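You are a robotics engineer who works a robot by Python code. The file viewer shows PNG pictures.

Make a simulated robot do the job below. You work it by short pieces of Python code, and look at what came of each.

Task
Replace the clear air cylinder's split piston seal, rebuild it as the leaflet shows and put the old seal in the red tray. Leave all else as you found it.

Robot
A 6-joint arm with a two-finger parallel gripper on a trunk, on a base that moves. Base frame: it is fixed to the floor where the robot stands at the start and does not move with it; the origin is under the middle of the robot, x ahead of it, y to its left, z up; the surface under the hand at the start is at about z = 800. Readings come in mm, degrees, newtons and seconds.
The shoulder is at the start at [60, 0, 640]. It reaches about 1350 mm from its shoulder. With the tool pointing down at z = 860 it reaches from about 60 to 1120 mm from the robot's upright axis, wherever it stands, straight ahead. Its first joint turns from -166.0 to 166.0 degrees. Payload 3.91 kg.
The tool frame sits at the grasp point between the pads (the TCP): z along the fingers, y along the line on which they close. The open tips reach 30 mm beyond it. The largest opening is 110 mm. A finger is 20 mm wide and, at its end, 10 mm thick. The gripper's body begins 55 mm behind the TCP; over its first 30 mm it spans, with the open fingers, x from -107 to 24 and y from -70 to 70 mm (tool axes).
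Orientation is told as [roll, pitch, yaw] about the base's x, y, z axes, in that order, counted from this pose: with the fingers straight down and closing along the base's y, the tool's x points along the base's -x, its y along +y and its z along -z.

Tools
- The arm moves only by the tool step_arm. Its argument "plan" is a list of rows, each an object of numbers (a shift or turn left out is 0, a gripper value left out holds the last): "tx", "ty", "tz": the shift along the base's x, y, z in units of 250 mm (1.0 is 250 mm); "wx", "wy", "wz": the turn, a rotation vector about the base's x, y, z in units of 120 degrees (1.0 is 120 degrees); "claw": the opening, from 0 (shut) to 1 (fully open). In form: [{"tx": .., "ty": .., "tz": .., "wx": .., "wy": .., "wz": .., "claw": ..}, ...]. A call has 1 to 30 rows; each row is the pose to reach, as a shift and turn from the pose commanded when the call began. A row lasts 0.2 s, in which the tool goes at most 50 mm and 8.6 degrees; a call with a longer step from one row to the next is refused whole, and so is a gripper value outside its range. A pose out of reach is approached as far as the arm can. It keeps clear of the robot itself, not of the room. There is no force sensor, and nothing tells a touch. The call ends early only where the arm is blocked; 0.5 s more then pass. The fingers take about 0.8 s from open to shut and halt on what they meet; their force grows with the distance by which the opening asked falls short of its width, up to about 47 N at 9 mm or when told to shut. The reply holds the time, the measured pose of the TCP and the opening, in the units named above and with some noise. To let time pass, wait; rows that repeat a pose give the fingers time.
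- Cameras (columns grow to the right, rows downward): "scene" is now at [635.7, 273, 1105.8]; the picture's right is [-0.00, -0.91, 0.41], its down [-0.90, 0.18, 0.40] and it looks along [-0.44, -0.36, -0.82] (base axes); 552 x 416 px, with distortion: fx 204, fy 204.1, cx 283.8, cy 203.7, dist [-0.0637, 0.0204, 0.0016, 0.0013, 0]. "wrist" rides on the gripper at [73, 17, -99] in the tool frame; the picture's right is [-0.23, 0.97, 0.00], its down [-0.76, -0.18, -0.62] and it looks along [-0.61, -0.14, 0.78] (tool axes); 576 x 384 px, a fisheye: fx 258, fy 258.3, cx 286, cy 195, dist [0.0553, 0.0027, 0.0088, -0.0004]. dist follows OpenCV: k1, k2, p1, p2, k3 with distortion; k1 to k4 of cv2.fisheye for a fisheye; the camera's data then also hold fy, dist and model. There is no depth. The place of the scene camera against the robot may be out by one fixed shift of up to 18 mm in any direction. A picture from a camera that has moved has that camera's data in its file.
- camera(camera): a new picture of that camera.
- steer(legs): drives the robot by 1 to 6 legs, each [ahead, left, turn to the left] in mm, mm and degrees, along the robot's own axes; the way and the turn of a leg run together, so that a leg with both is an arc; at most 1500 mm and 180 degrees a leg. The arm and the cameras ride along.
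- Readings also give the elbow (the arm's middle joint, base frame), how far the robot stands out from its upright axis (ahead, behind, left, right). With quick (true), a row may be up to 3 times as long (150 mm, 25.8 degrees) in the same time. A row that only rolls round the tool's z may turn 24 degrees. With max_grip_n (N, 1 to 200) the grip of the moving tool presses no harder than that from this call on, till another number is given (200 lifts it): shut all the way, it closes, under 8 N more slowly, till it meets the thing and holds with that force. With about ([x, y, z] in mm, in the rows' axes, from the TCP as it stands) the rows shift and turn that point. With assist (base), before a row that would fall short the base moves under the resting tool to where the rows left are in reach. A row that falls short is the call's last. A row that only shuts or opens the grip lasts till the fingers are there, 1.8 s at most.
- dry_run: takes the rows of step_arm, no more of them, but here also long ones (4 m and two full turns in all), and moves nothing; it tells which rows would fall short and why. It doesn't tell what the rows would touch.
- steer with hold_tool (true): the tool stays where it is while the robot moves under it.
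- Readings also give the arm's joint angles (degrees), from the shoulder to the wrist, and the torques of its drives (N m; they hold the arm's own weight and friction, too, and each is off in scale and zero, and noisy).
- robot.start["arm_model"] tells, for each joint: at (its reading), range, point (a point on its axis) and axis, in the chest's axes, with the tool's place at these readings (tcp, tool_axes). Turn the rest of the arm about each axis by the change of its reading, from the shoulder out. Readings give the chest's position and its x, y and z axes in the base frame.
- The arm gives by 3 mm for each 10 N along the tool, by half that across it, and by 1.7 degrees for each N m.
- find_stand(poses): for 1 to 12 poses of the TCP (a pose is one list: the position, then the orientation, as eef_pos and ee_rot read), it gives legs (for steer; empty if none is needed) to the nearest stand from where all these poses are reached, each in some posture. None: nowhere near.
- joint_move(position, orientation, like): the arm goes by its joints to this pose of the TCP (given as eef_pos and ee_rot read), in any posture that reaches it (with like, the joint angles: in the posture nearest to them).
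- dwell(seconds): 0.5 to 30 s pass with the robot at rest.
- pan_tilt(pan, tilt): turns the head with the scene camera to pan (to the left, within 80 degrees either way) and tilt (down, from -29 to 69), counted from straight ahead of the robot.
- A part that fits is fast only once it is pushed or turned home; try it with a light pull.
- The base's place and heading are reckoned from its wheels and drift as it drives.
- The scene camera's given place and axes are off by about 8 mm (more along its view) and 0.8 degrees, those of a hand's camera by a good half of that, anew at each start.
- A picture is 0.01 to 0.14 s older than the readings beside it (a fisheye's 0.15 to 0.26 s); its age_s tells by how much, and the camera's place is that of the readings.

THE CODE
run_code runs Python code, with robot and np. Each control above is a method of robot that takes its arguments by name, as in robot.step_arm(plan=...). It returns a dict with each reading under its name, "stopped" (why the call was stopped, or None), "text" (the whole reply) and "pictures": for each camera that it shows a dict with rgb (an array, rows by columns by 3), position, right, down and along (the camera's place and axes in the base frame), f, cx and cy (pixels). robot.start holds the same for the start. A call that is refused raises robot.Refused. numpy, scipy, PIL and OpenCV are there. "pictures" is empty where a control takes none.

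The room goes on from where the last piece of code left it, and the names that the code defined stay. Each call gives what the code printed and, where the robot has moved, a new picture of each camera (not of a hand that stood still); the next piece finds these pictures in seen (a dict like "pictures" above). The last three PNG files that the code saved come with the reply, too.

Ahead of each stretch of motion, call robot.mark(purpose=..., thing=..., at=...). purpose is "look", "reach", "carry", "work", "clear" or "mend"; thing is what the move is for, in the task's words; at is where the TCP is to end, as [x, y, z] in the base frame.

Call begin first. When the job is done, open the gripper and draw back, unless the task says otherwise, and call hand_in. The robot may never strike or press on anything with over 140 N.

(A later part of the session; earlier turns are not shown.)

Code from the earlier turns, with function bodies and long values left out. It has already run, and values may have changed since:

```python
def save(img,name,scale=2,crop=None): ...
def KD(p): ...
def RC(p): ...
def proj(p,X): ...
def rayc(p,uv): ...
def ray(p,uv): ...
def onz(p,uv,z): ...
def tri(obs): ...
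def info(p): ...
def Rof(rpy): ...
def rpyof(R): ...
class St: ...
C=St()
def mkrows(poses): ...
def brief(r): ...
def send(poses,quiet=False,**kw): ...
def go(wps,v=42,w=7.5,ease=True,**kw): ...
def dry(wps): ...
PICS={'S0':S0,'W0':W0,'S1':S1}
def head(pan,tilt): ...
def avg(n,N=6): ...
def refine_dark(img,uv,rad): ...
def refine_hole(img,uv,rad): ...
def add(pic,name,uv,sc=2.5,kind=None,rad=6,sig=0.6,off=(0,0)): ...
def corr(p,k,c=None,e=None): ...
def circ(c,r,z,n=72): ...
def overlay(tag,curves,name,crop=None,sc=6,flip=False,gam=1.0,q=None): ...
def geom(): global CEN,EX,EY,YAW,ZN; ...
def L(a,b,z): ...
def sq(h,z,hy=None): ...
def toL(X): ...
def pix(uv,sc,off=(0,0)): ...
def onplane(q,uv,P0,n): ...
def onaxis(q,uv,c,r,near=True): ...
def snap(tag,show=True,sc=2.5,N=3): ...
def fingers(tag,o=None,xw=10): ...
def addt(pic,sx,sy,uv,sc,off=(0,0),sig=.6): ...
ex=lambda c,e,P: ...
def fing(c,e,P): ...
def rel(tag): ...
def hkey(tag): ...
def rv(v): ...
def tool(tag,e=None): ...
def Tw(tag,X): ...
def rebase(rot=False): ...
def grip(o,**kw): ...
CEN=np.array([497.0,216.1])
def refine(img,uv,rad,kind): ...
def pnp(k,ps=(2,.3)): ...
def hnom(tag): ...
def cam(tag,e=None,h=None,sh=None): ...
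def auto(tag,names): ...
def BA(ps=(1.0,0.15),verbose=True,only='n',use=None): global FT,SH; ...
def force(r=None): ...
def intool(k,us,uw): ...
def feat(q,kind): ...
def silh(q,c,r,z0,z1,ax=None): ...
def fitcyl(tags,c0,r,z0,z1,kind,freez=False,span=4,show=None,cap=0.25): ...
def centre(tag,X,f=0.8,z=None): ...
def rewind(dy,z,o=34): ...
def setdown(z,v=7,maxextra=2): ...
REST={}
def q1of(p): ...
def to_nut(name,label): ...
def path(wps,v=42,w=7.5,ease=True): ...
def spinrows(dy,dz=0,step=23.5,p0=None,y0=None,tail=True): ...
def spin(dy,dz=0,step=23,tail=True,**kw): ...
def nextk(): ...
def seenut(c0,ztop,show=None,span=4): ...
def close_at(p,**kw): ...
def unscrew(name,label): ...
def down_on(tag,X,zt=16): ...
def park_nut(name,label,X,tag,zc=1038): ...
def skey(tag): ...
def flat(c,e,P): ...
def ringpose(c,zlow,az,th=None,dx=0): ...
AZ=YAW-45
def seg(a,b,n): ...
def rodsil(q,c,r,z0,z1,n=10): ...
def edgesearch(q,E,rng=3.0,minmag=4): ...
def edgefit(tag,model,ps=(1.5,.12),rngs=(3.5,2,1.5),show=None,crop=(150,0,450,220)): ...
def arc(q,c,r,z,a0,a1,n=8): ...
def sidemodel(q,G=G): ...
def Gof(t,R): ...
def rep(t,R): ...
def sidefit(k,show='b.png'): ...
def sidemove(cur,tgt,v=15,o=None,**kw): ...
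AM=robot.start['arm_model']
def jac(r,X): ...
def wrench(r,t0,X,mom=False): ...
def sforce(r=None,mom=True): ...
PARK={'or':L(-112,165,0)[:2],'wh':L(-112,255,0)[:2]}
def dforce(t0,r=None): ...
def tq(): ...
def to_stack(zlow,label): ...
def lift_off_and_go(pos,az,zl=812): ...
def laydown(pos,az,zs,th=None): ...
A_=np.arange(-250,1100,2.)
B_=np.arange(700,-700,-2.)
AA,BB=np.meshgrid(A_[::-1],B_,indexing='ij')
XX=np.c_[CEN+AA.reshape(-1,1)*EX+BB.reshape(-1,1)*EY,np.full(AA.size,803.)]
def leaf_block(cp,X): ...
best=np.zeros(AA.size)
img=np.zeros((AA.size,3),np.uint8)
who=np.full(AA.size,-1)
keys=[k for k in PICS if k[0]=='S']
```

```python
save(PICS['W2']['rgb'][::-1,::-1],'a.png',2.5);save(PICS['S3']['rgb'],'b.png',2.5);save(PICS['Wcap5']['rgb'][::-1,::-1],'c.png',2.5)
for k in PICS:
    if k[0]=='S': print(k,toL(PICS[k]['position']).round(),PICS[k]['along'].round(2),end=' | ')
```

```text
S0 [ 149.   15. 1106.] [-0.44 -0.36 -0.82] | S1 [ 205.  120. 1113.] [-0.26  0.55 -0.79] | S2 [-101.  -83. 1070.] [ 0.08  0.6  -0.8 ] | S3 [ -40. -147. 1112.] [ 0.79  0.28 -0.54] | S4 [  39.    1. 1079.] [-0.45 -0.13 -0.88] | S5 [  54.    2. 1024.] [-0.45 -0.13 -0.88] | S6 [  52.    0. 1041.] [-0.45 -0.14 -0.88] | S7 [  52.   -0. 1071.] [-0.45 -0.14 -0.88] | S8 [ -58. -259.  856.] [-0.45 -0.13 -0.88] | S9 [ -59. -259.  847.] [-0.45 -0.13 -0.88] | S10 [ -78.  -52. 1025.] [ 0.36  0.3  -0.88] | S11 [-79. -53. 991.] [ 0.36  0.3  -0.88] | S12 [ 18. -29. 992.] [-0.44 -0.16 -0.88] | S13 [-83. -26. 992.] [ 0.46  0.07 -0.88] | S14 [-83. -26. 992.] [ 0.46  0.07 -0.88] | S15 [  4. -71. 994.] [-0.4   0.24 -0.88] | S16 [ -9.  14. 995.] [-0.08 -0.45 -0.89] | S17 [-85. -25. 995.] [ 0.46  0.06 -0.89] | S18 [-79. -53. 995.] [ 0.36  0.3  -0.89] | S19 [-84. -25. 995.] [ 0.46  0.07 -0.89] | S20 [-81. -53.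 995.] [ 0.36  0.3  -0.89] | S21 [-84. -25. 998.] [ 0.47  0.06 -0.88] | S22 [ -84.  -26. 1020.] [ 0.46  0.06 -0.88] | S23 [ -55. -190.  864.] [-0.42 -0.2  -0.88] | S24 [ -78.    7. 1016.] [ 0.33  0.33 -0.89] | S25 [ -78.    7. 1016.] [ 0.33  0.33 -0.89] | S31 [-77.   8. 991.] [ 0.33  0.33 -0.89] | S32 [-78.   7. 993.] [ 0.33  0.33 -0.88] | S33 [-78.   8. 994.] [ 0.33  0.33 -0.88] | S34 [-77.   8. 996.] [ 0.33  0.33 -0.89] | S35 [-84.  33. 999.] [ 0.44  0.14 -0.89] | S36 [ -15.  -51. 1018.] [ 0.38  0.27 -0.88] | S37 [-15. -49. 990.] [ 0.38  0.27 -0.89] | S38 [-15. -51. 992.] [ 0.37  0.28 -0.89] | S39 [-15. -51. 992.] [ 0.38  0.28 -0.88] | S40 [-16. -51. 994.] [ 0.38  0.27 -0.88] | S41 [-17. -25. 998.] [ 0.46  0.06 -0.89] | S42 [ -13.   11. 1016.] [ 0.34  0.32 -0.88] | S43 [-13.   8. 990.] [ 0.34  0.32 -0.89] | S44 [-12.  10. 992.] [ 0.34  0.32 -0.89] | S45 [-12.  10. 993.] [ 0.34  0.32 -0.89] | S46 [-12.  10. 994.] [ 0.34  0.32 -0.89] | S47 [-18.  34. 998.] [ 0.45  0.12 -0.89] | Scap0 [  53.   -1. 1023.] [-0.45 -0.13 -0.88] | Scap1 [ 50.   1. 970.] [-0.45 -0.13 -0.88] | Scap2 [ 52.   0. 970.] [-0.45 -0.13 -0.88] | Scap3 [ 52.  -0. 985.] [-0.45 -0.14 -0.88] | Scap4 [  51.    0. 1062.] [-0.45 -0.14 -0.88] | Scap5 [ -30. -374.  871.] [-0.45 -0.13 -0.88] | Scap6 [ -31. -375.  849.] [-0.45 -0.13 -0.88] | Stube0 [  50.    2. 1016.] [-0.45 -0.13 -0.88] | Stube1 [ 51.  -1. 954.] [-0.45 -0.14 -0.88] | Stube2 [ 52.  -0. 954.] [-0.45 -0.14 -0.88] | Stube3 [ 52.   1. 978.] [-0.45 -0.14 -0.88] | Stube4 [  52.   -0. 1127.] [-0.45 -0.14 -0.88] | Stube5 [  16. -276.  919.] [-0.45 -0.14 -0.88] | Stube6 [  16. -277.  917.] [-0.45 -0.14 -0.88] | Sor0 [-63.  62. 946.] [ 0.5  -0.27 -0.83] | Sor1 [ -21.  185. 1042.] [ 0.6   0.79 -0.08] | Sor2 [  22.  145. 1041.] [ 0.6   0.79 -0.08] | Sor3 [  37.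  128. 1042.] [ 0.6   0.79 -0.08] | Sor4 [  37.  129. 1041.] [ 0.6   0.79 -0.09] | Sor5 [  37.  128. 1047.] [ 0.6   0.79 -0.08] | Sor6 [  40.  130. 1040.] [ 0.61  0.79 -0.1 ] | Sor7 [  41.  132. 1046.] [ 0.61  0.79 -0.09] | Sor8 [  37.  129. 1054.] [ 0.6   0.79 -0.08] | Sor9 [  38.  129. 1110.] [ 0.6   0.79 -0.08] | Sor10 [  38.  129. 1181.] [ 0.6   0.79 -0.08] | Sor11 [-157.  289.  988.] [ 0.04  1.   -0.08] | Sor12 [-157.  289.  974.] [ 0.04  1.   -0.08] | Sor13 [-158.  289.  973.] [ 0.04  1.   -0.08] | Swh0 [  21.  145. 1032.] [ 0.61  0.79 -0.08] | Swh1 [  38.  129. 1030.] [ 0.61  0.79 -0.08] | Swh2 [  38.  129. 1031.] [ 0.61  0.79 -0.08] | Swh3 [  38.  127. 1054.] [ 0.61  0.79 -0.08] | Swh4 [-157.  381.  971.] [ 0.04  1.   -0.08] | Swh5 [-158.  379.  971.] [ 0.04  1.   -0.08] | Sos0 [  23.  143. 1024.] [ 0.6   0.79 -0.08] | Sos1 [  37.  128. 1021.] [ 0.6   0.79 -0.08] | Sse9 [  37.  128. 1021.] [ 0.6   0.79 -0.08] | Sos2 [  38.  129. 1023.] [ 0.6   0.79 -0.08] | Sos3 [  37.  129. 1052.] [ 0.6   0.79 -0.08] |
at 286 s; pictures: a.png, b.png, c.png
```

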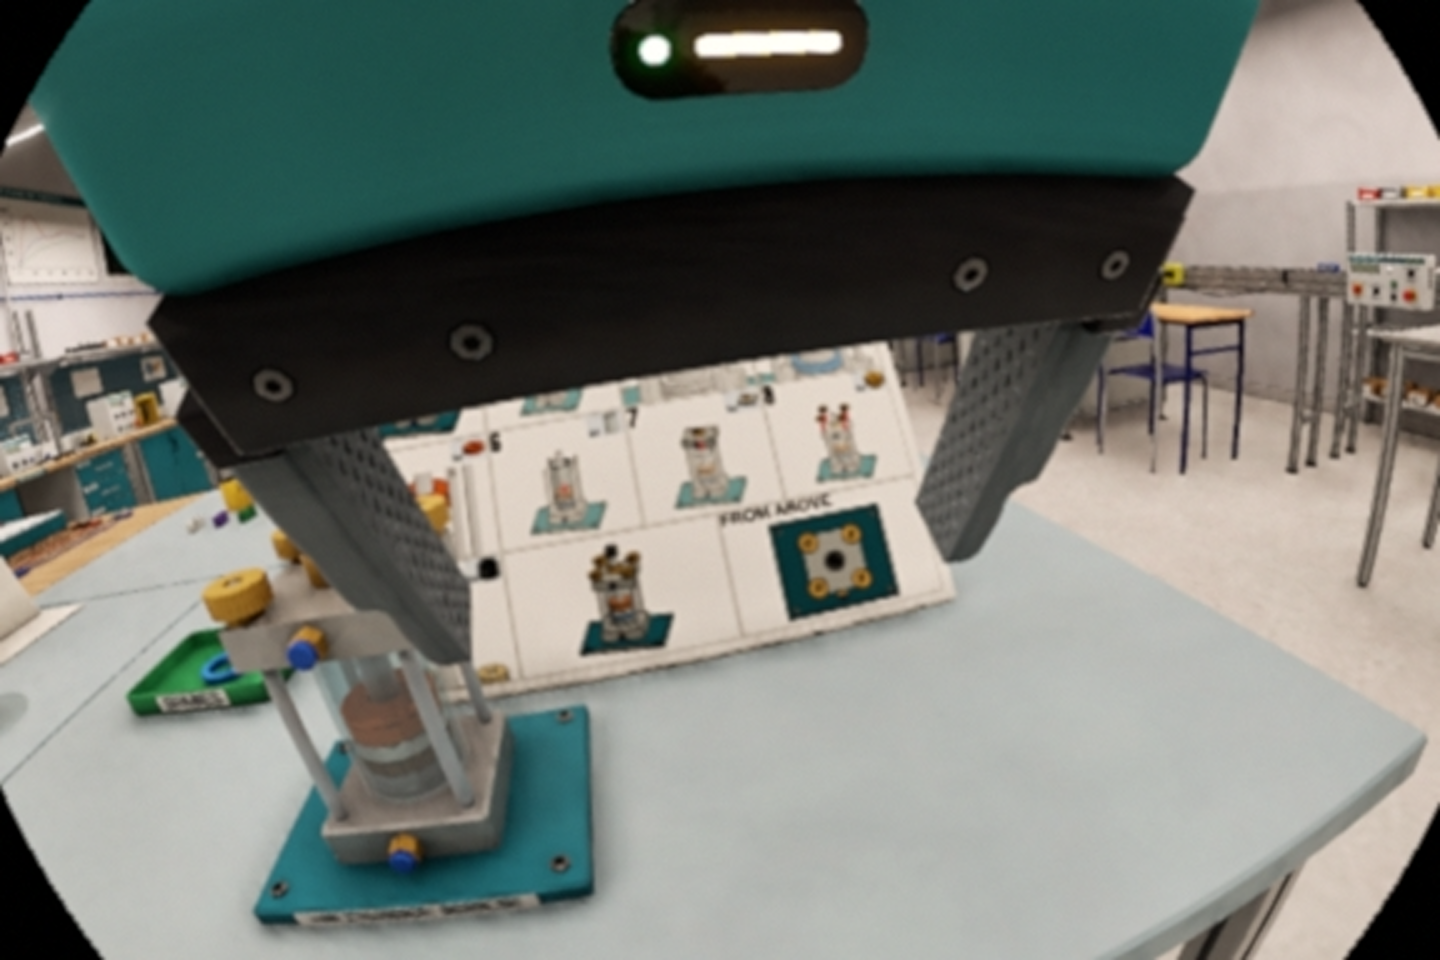

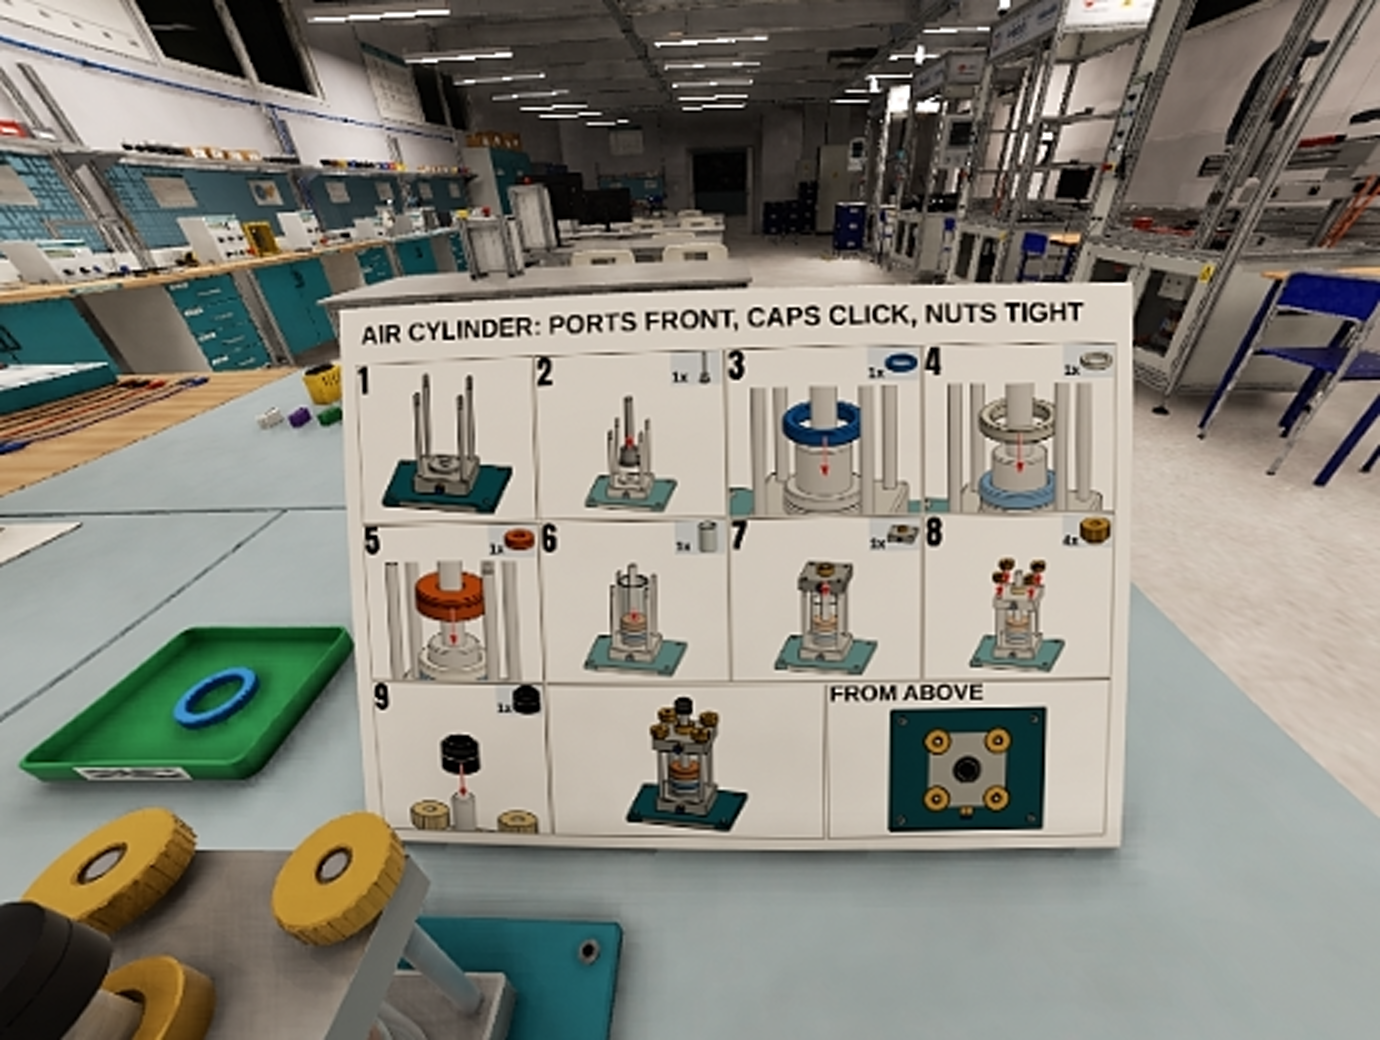

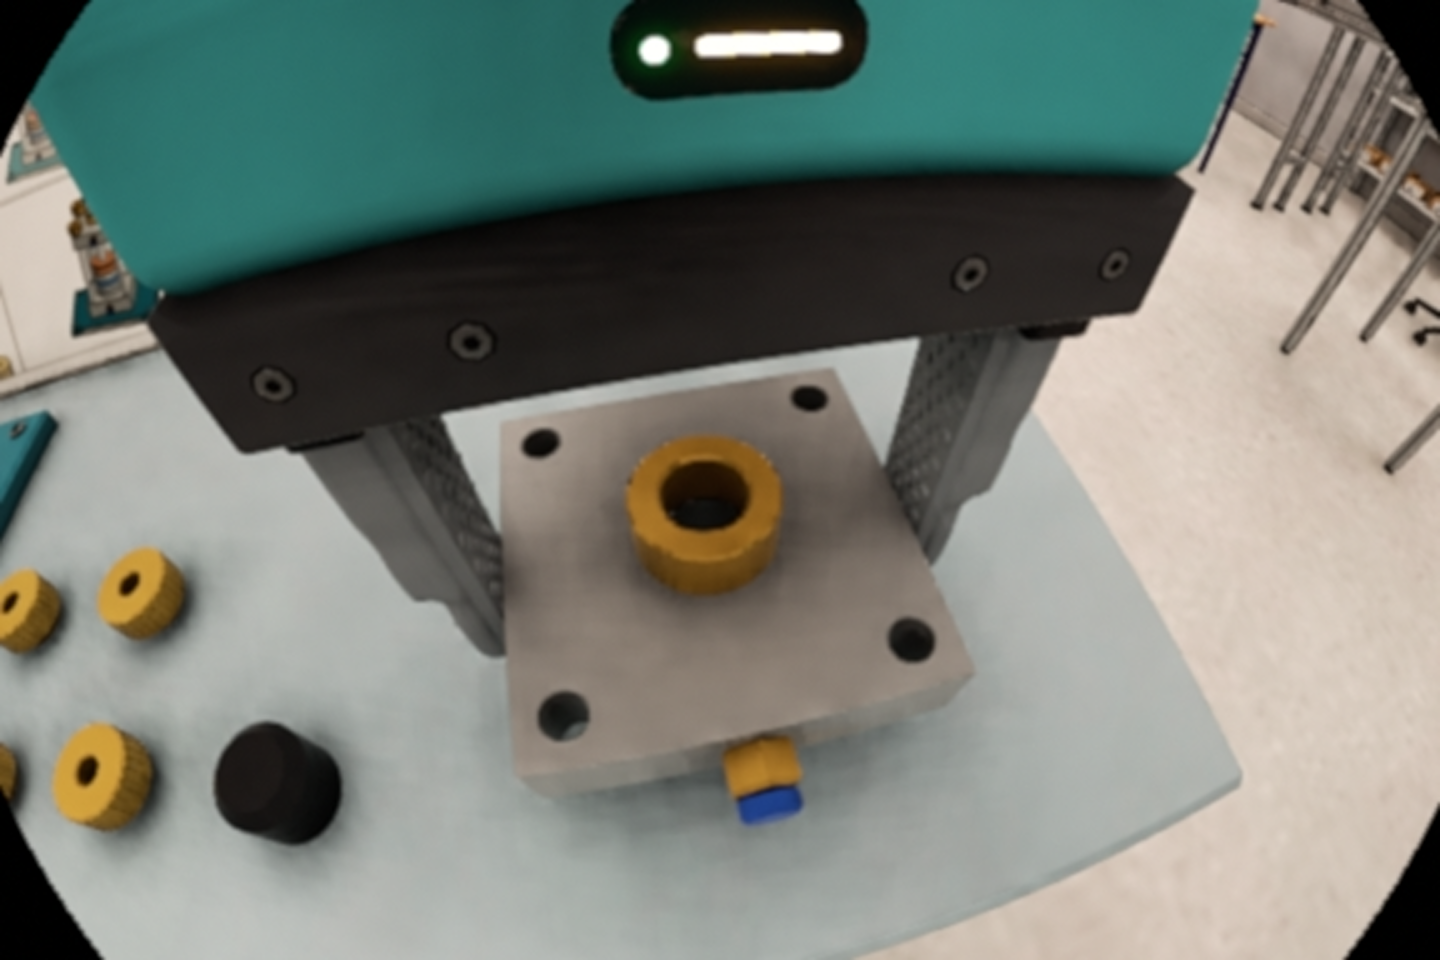

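```python
save(PICS['Stube4']['rgb'][::-1,::-1],'a.png',2.5);save(PICS['S15']['rgb'][::-1,::-1],'b.png',2.5);save(PICS['Sor10']['rgb'],'c.png',2.5)
print(AM)
```

```text
{'at': [-31.72, 1.44, 0.0, 87.21, -0.13, 91.12, 31.69], 'range': [[-164.0, 164.0], [-84.0, 118.0], [0.0, 0.0], [2.0, 147.0], [-164.0, 164.0], [-115.0, 115.0], [-172.0, 172.0]], 'point': [[-1.4, -0.6, -149.3], [-1.8, -0.7, 0.7], [1.5, 1.4, 178.5], [48.5, 30.7, 592.3], [196.4, 122.1, 643.2], [512.8, 317.7, 653.1], [513.3, 317.8, 583.1]], 'axis': [[0.0028, 0.0012, -1.0], [-0.5257, 0.8506, -0.0005], [0.0, 0.0, 0.0], [-0.5257, 0.8506, -0.0005], [0.8503, 0.5256, 0.0265], [-0.5257, 0.8507, -0.0028], [0.0074, 0.0013, -1.0]], 'slides': [False, False, False, False, False, False, False], 'tcp': [514.3, 318.0, 448.1], 'tool_axes': [[-1.0, -0.0004, -0.0074], [-0.0004, 1.0, 0.0013], [0.0074, 0.0013, -1.0]]}
at 286 s; pictures: a.png, b.png, c.png
```

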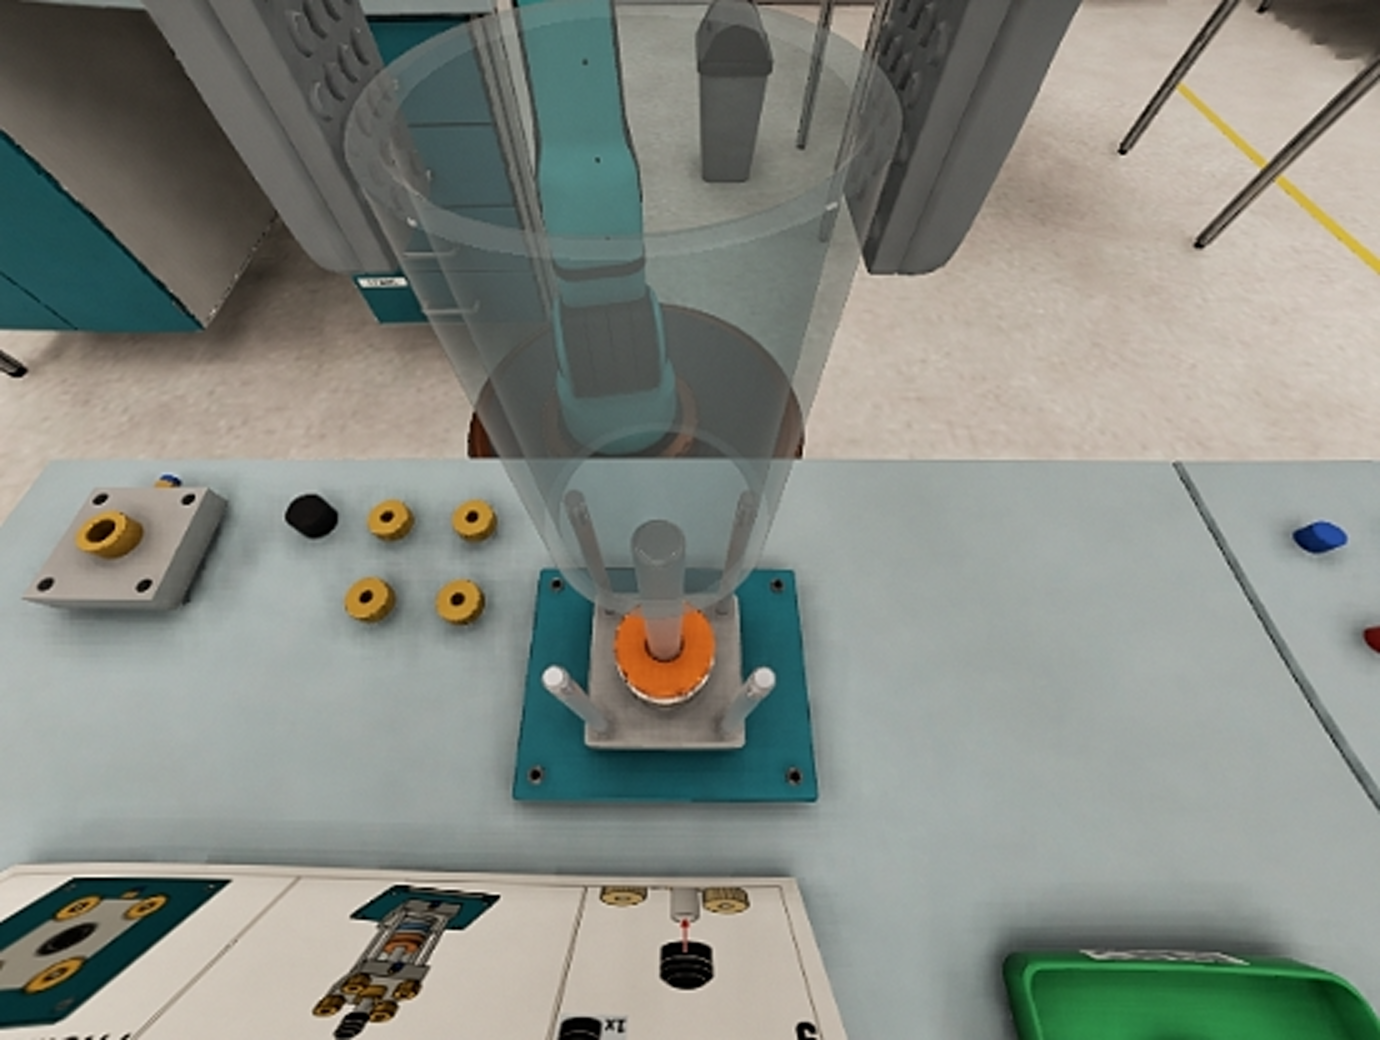

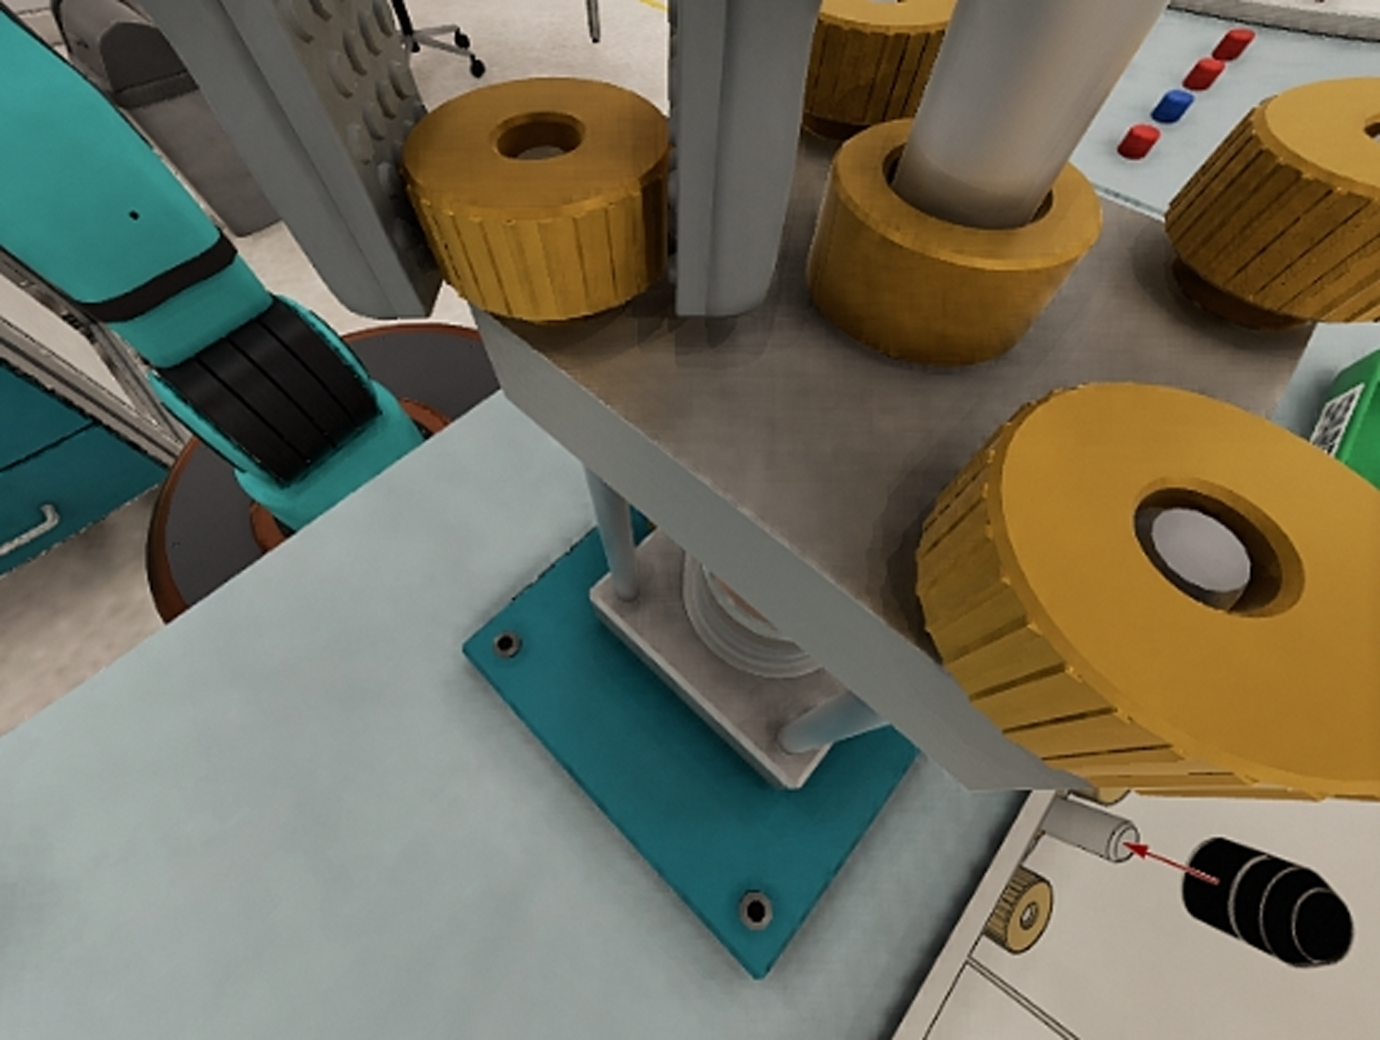

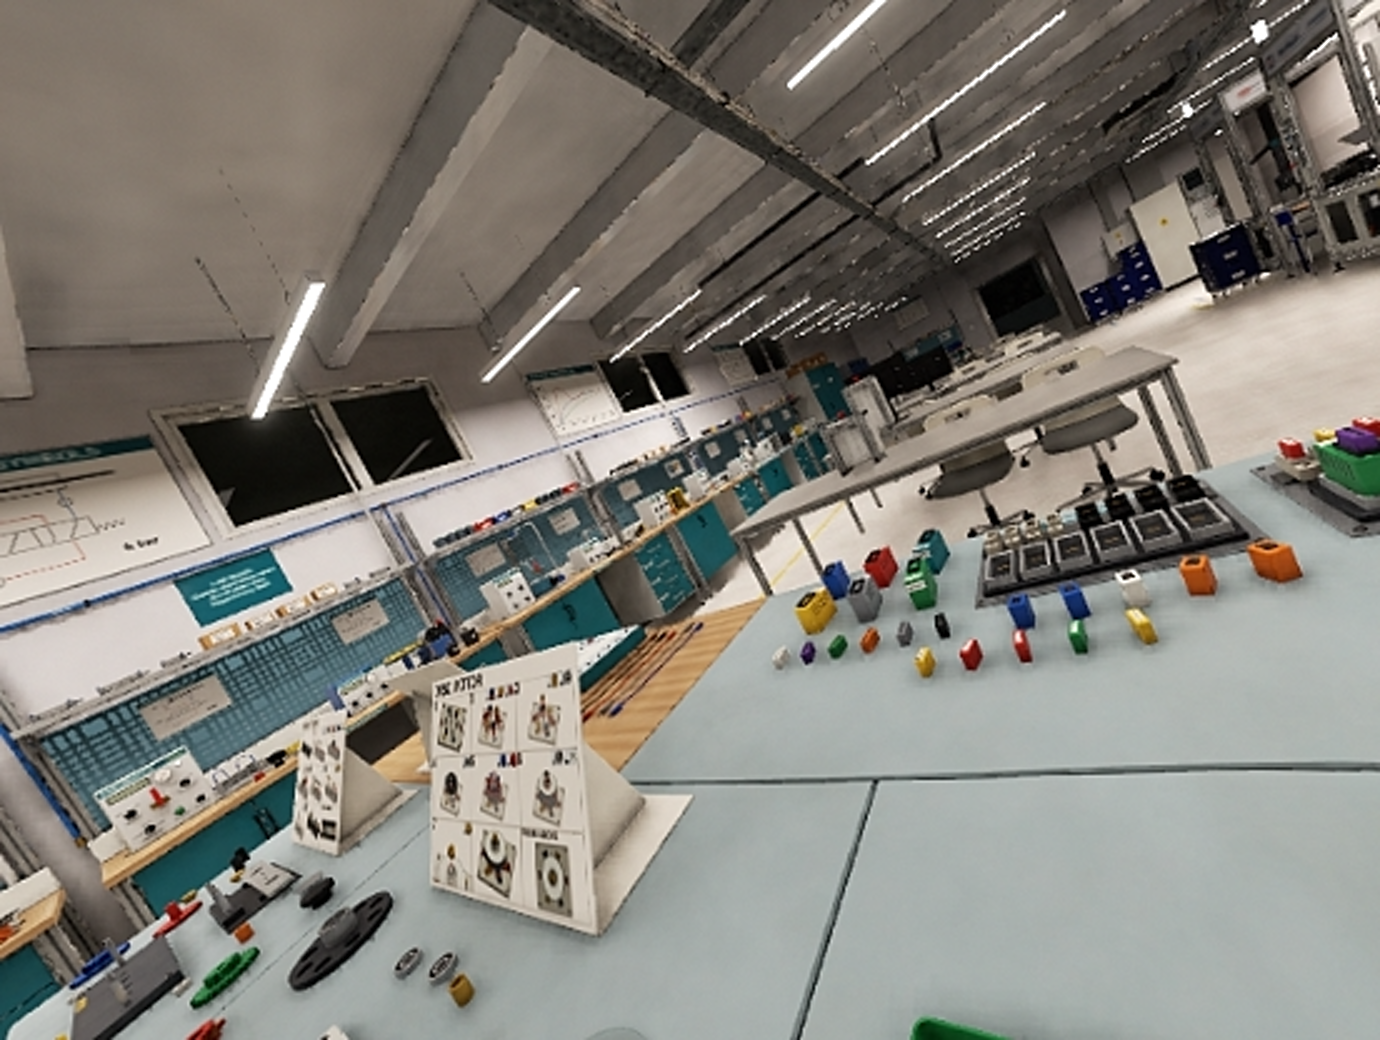

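```python
top=np.r_[C.p[:2],1032];PL=L(215,175,1110)
dry([(top,(0,-62,AZ),None),(PL,(0,-40,-50),None)])
robot.mark(purpose="carry",thing="the old seal, toward the red tray",at=[float(v) for v in PL])
go([(top-[0,0,60],None,None),(top-[0,0,4],None,None),(top+[3,4,14],None,None),(L(90,80,1095),(0,-52,-38),None),(PL,(0,-40,-50),None)],v=32)
snap('lk0',show=False);save(PICS['Wlk0']['rgb'][::-1,::-1],'a.png',2.5)
```

```text
every row is in reach
t 290.0 pos [651.9, 444.9, 1108.5] rot [0.3, -40.4, -50.0] open 47.8 stopped None | cmd [ 652.89  445.67 1110.  ] [ -0. -40. -50.] 
   q [-47.2, 14.7, 0.0, 73.1, -40.4, 95.9, 94.2] tq [-0.12, -49.26, 1.1, -27.14, -1.55, -0.05, 0.1]
at 290 s; pictures: scene, wrist, a.png
```

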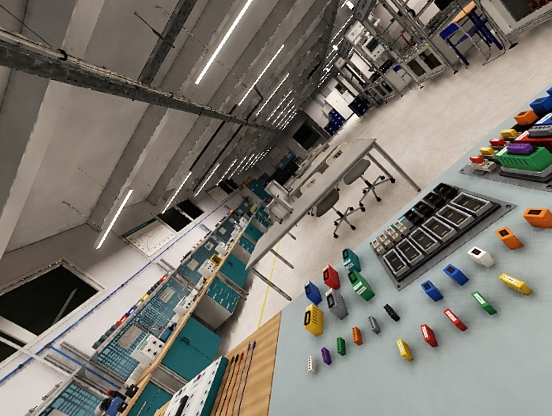

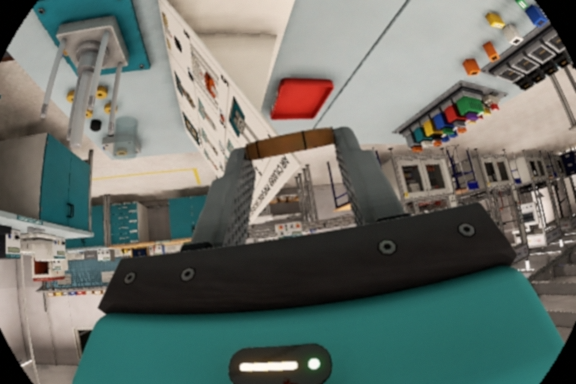

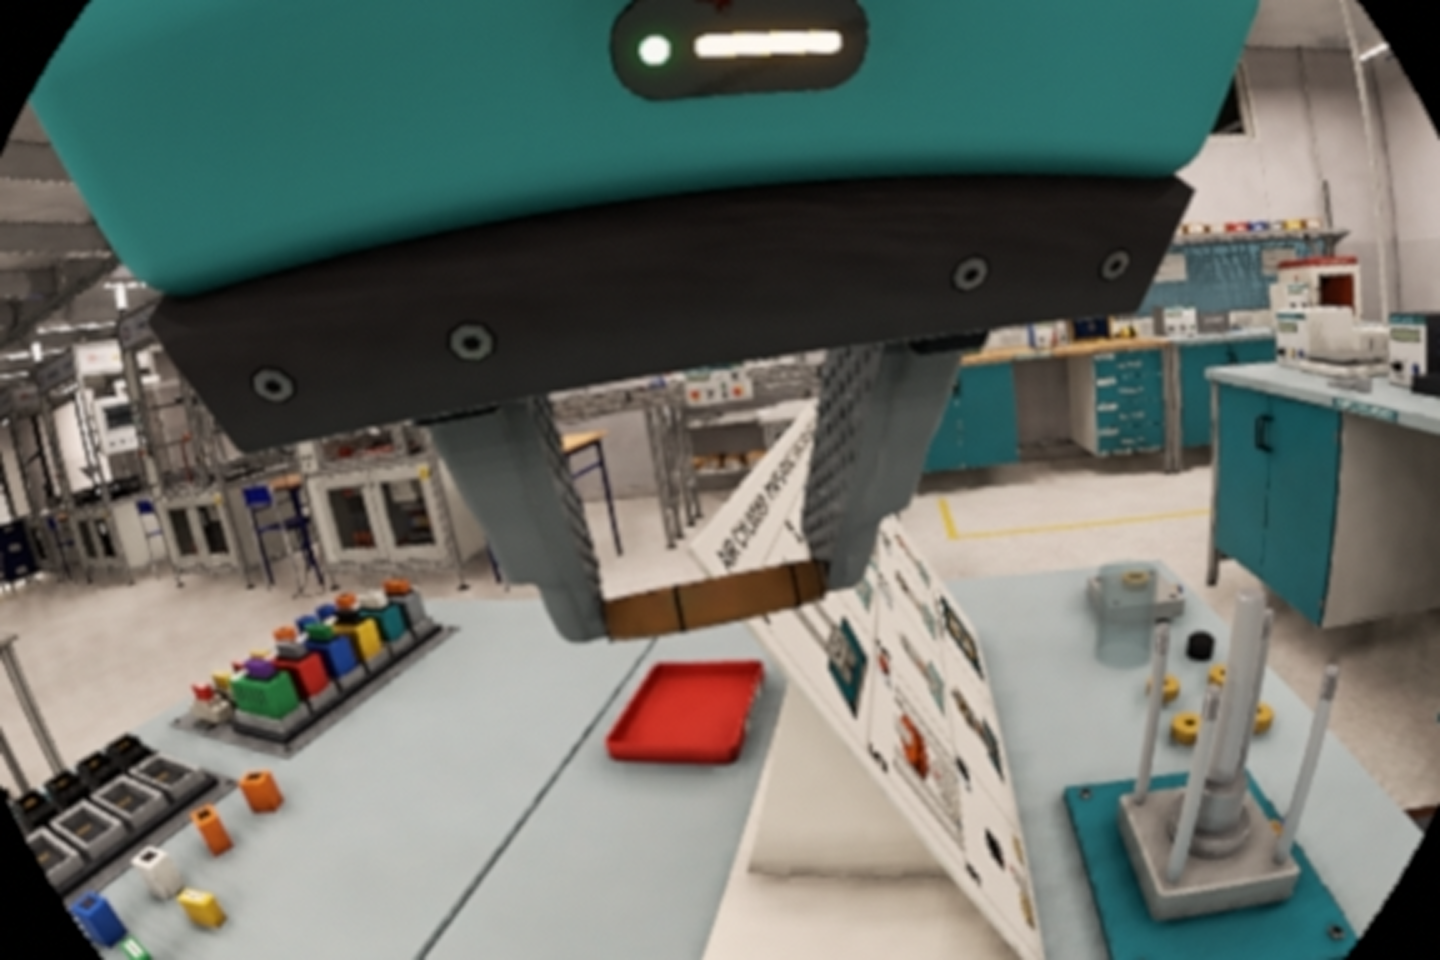

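```python
q=cam('Wlk0')
def fl(u,v): return np.array([575-((u+.5)/2.5-.5),383-((v+.5)/2.5-.5)])
for n,(u,v) in dict(nl=(610,742),nr=(738,744),fr=(763,661),fl=(655,662)).items():
    print(n,toL(onz(q,fl(u,v),823)).round(1))
for n,(u,v) in dict(seam1=(425,955),seam2=(655,640),foot1=(705,957),foot2=(782,690),strut=(752,870),redge=(470,600),redge2=(1000,578),sFL=(1337,932),sBR=(1085,795)).items():
    print(n,toL(onz(q,fl(u,v),812.5 if n[0:2] in('sF','sB') else 800)).round(1))
print(toL(q['position']))
lp=lambda P:np.concatenate([np.linspace(a,b,12) for a,b in zip(P,P[1:])])
overlay('Wlk0',[lp([L(106,68,800),L(257,68,1062),L(257,-354,1062),L(106,-354,800),L(106,68,800)]),sq(43,835)],'a.png',(60,0,420,260),4,flip=True)
print(toL(np.r_[0,0,0]),toL(np.r_[60,0,0]))
```

```text
nl [ 430.7 -127.   823. ]
nr [ 317.8 -131.4  823. ]
fr [ 322.9 -269.2  823. ]
fl [ 439.1 -269.5  823. ]
seam1 [477.6  99.3 800. ]
seam2 [ 477.4 -364.3  800. ]
foot1 [298.6  56.8 800. ]
foot2 [ 303.3 -250.7  800. ]
strut [285.7 -17.4 800. ]
redge [ 851.4 -497.3  800. ]
redge2 [  56.2 -489.5  800. ]
sFL [-56.5  72.2 812.5]
sBR [ 58.4 -68.8 812.5]
[ 177.12  289.06 1138.94]
[-538.27  -64.75    0.  ] [-480.79  -81.95    0.  ]
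at 290 s; pictures: a.png
```

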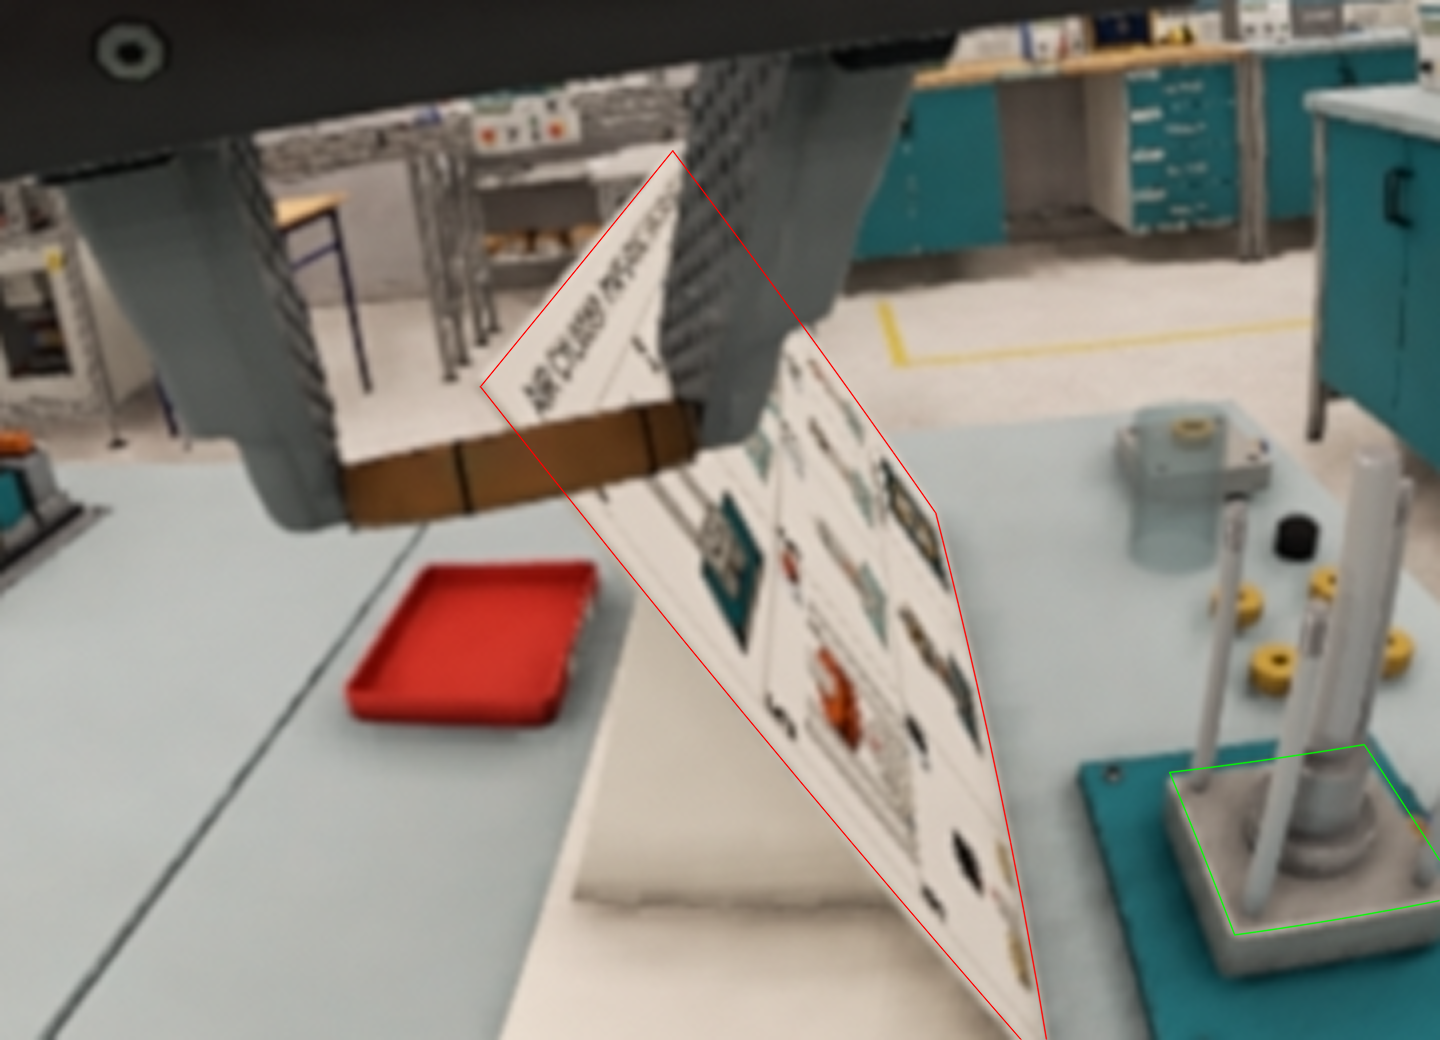

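```python
RED=L(378,-199,803)
PARK['os']=L(85,175,0)[:2];AZG=YAW-25
p,e=ringpose(PARK['os'],814,AZG,54,dx=2)
dry([(p+[0,0,60],e,None),(p,e,None)])
robot.mark(purpose="carry",thing="the old seal, set aside until the cylinder is rebuilt",at=[float(v) for v in p-[0,0,8]])
go([(0.5*(C.p+p)+[0,0,10]+np.r_[12*EY,0],(0,-48,-26),None),(p+[0,0,35],e,None),(p,e,None)],v=34)
t0=tq()
snap('os4',show=False);save(PICS['Wos4']['rgb'][::-1,::-1],'a.png',2.5)
print(Gof(np.array(C.last['eef_pos']),Rof(C.last['ee_rot'])))
```

```text
every row is in reach
t 292.6 pos [514.1, 410.1, 838.4] rot [-0.1, -54.2, -8.1] open 47.8 stopped None | cmd [512.13 410.77 839.72] [  0.   -54.    -8.34] 
   q [-56.4, -0.4, 0.0, 125.0, -68.9, 51.8, 109.0] tq [0.24, -28.75, 0.26, -25.92, -1.16, 0.38, 0.12]
[532.39 407.44 812.74]
at 293 s; pictures: scene, wrist, a.png
```

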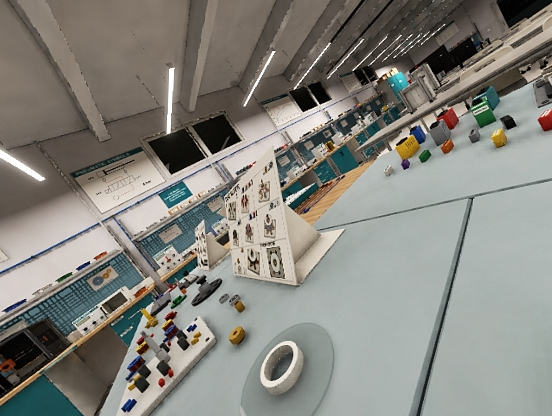

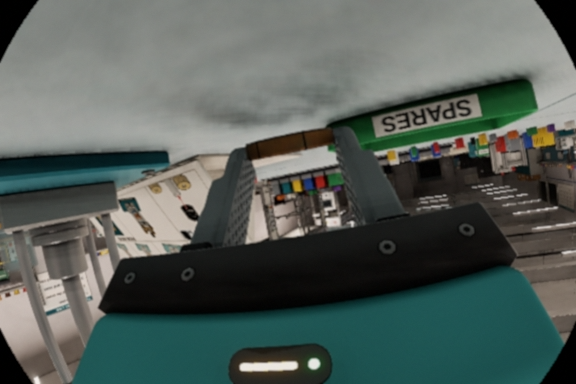

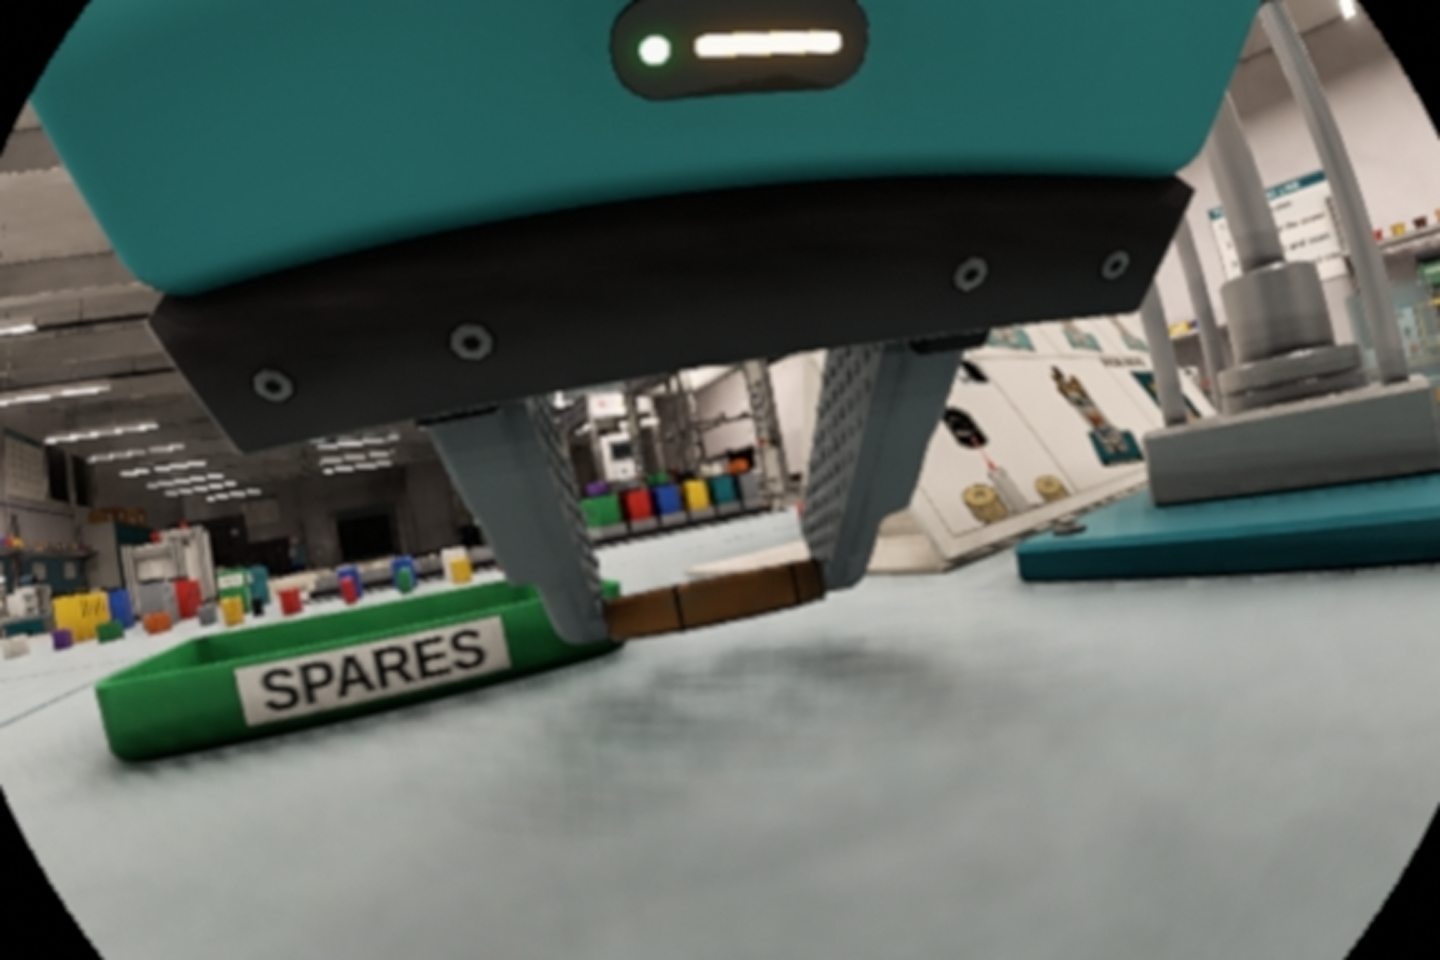

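```python
go([(C.p-[0,0,8.8],None,None)],v=6,ease=True);print(dforce(t0))
snap('os5',show=False);save(PICS['Wos5']['rgb'][::-1,::-1],'a.png',5,crop=(150,150,450,330))
print(Gof(np.array(C.last['eef_pos']),Rof(C.last['ee_rot'])))
```

```text
t 293.8 pos [512.1, 412.1, 828.7] rot [-0.1, -54.2, -8.1] open 47.8 stopped None | cmd [512.13 410.77 830.92] [  0.   -54.    -8.34] 
   q [-56.6, 0.1, 0.0, 125.6, -69.7, 51.5, 110.4] tq [-0.6, -28.43, 1.54, -24.15, -1.25, 0.51, 0.18]
[0.63 0.51 0.53]
[530.39 409.44 803.04]
at 294 s; pictures: scene, wrist, a.png
```

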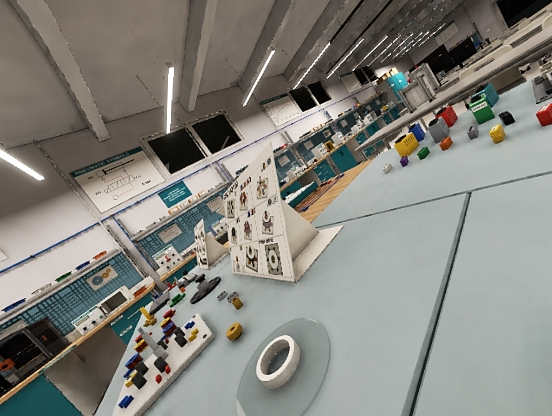

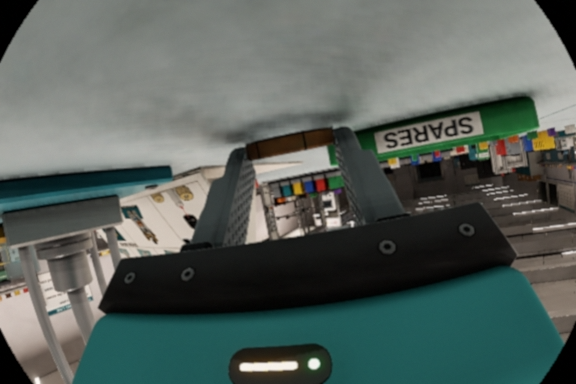

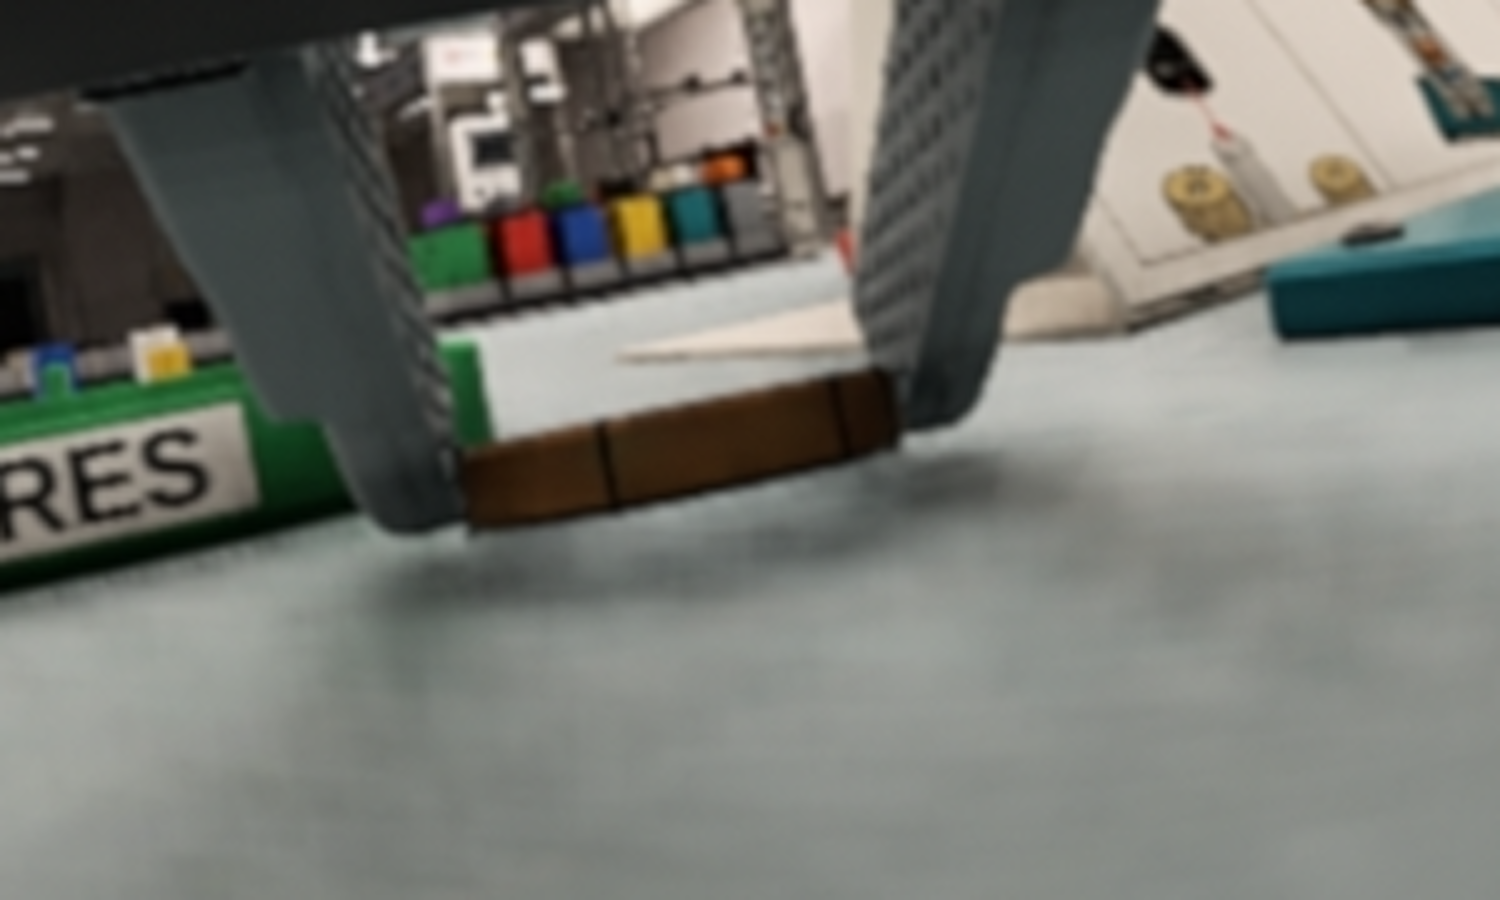

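```python
REST['os']=(C.p.copy(),C.yaw,np.array(C.last['eef_pos']))
robot.mark(purpose="clear",thing="the old seal",at=[float(v) for v in C.p+[0,0,30]])
grip(64,quiet=True)
NEW=L(199.5,244.7,803)
pg,eg=ringpose(NEW,808,AZG,57,dx=1)
robot.mark(purpose="reach",thing="the new blue seal",at=[float(v) for v in pg])
p1,e1=ringpose(NEW,836,AZG,55,dx=-12)
go([(C.p+[0,0,22],None,None),(0.7*C.p+0.3*p1+[0,0,38],None,None),(0.2*C.p+0.8*p1+[0,0,20],None,None),(p1,e1,None)],v=26)
snap('ns0',show=False);save(PICS['Wns0']['rgb'][::-1,::-1],'a.png',5,crop=(150,150,450,380))
```

```text
t 296.7 pos [586.7, 510.1, 860.3] rot [0.1, -55.2, -8.4] open 64.1 stopped None | cmd [587.54 512.47 861.4 ] [  0.   -55.    -8.34] 
   q [-56.0, 9.7, 0.0, 110.6, -67.1, 53.4, 104.7] tq [0.39, -41.86, 1.56, -26.49, -1.41, 0.29, 0.18]
at 297 s; pictures: scene, wrist, a.png
```

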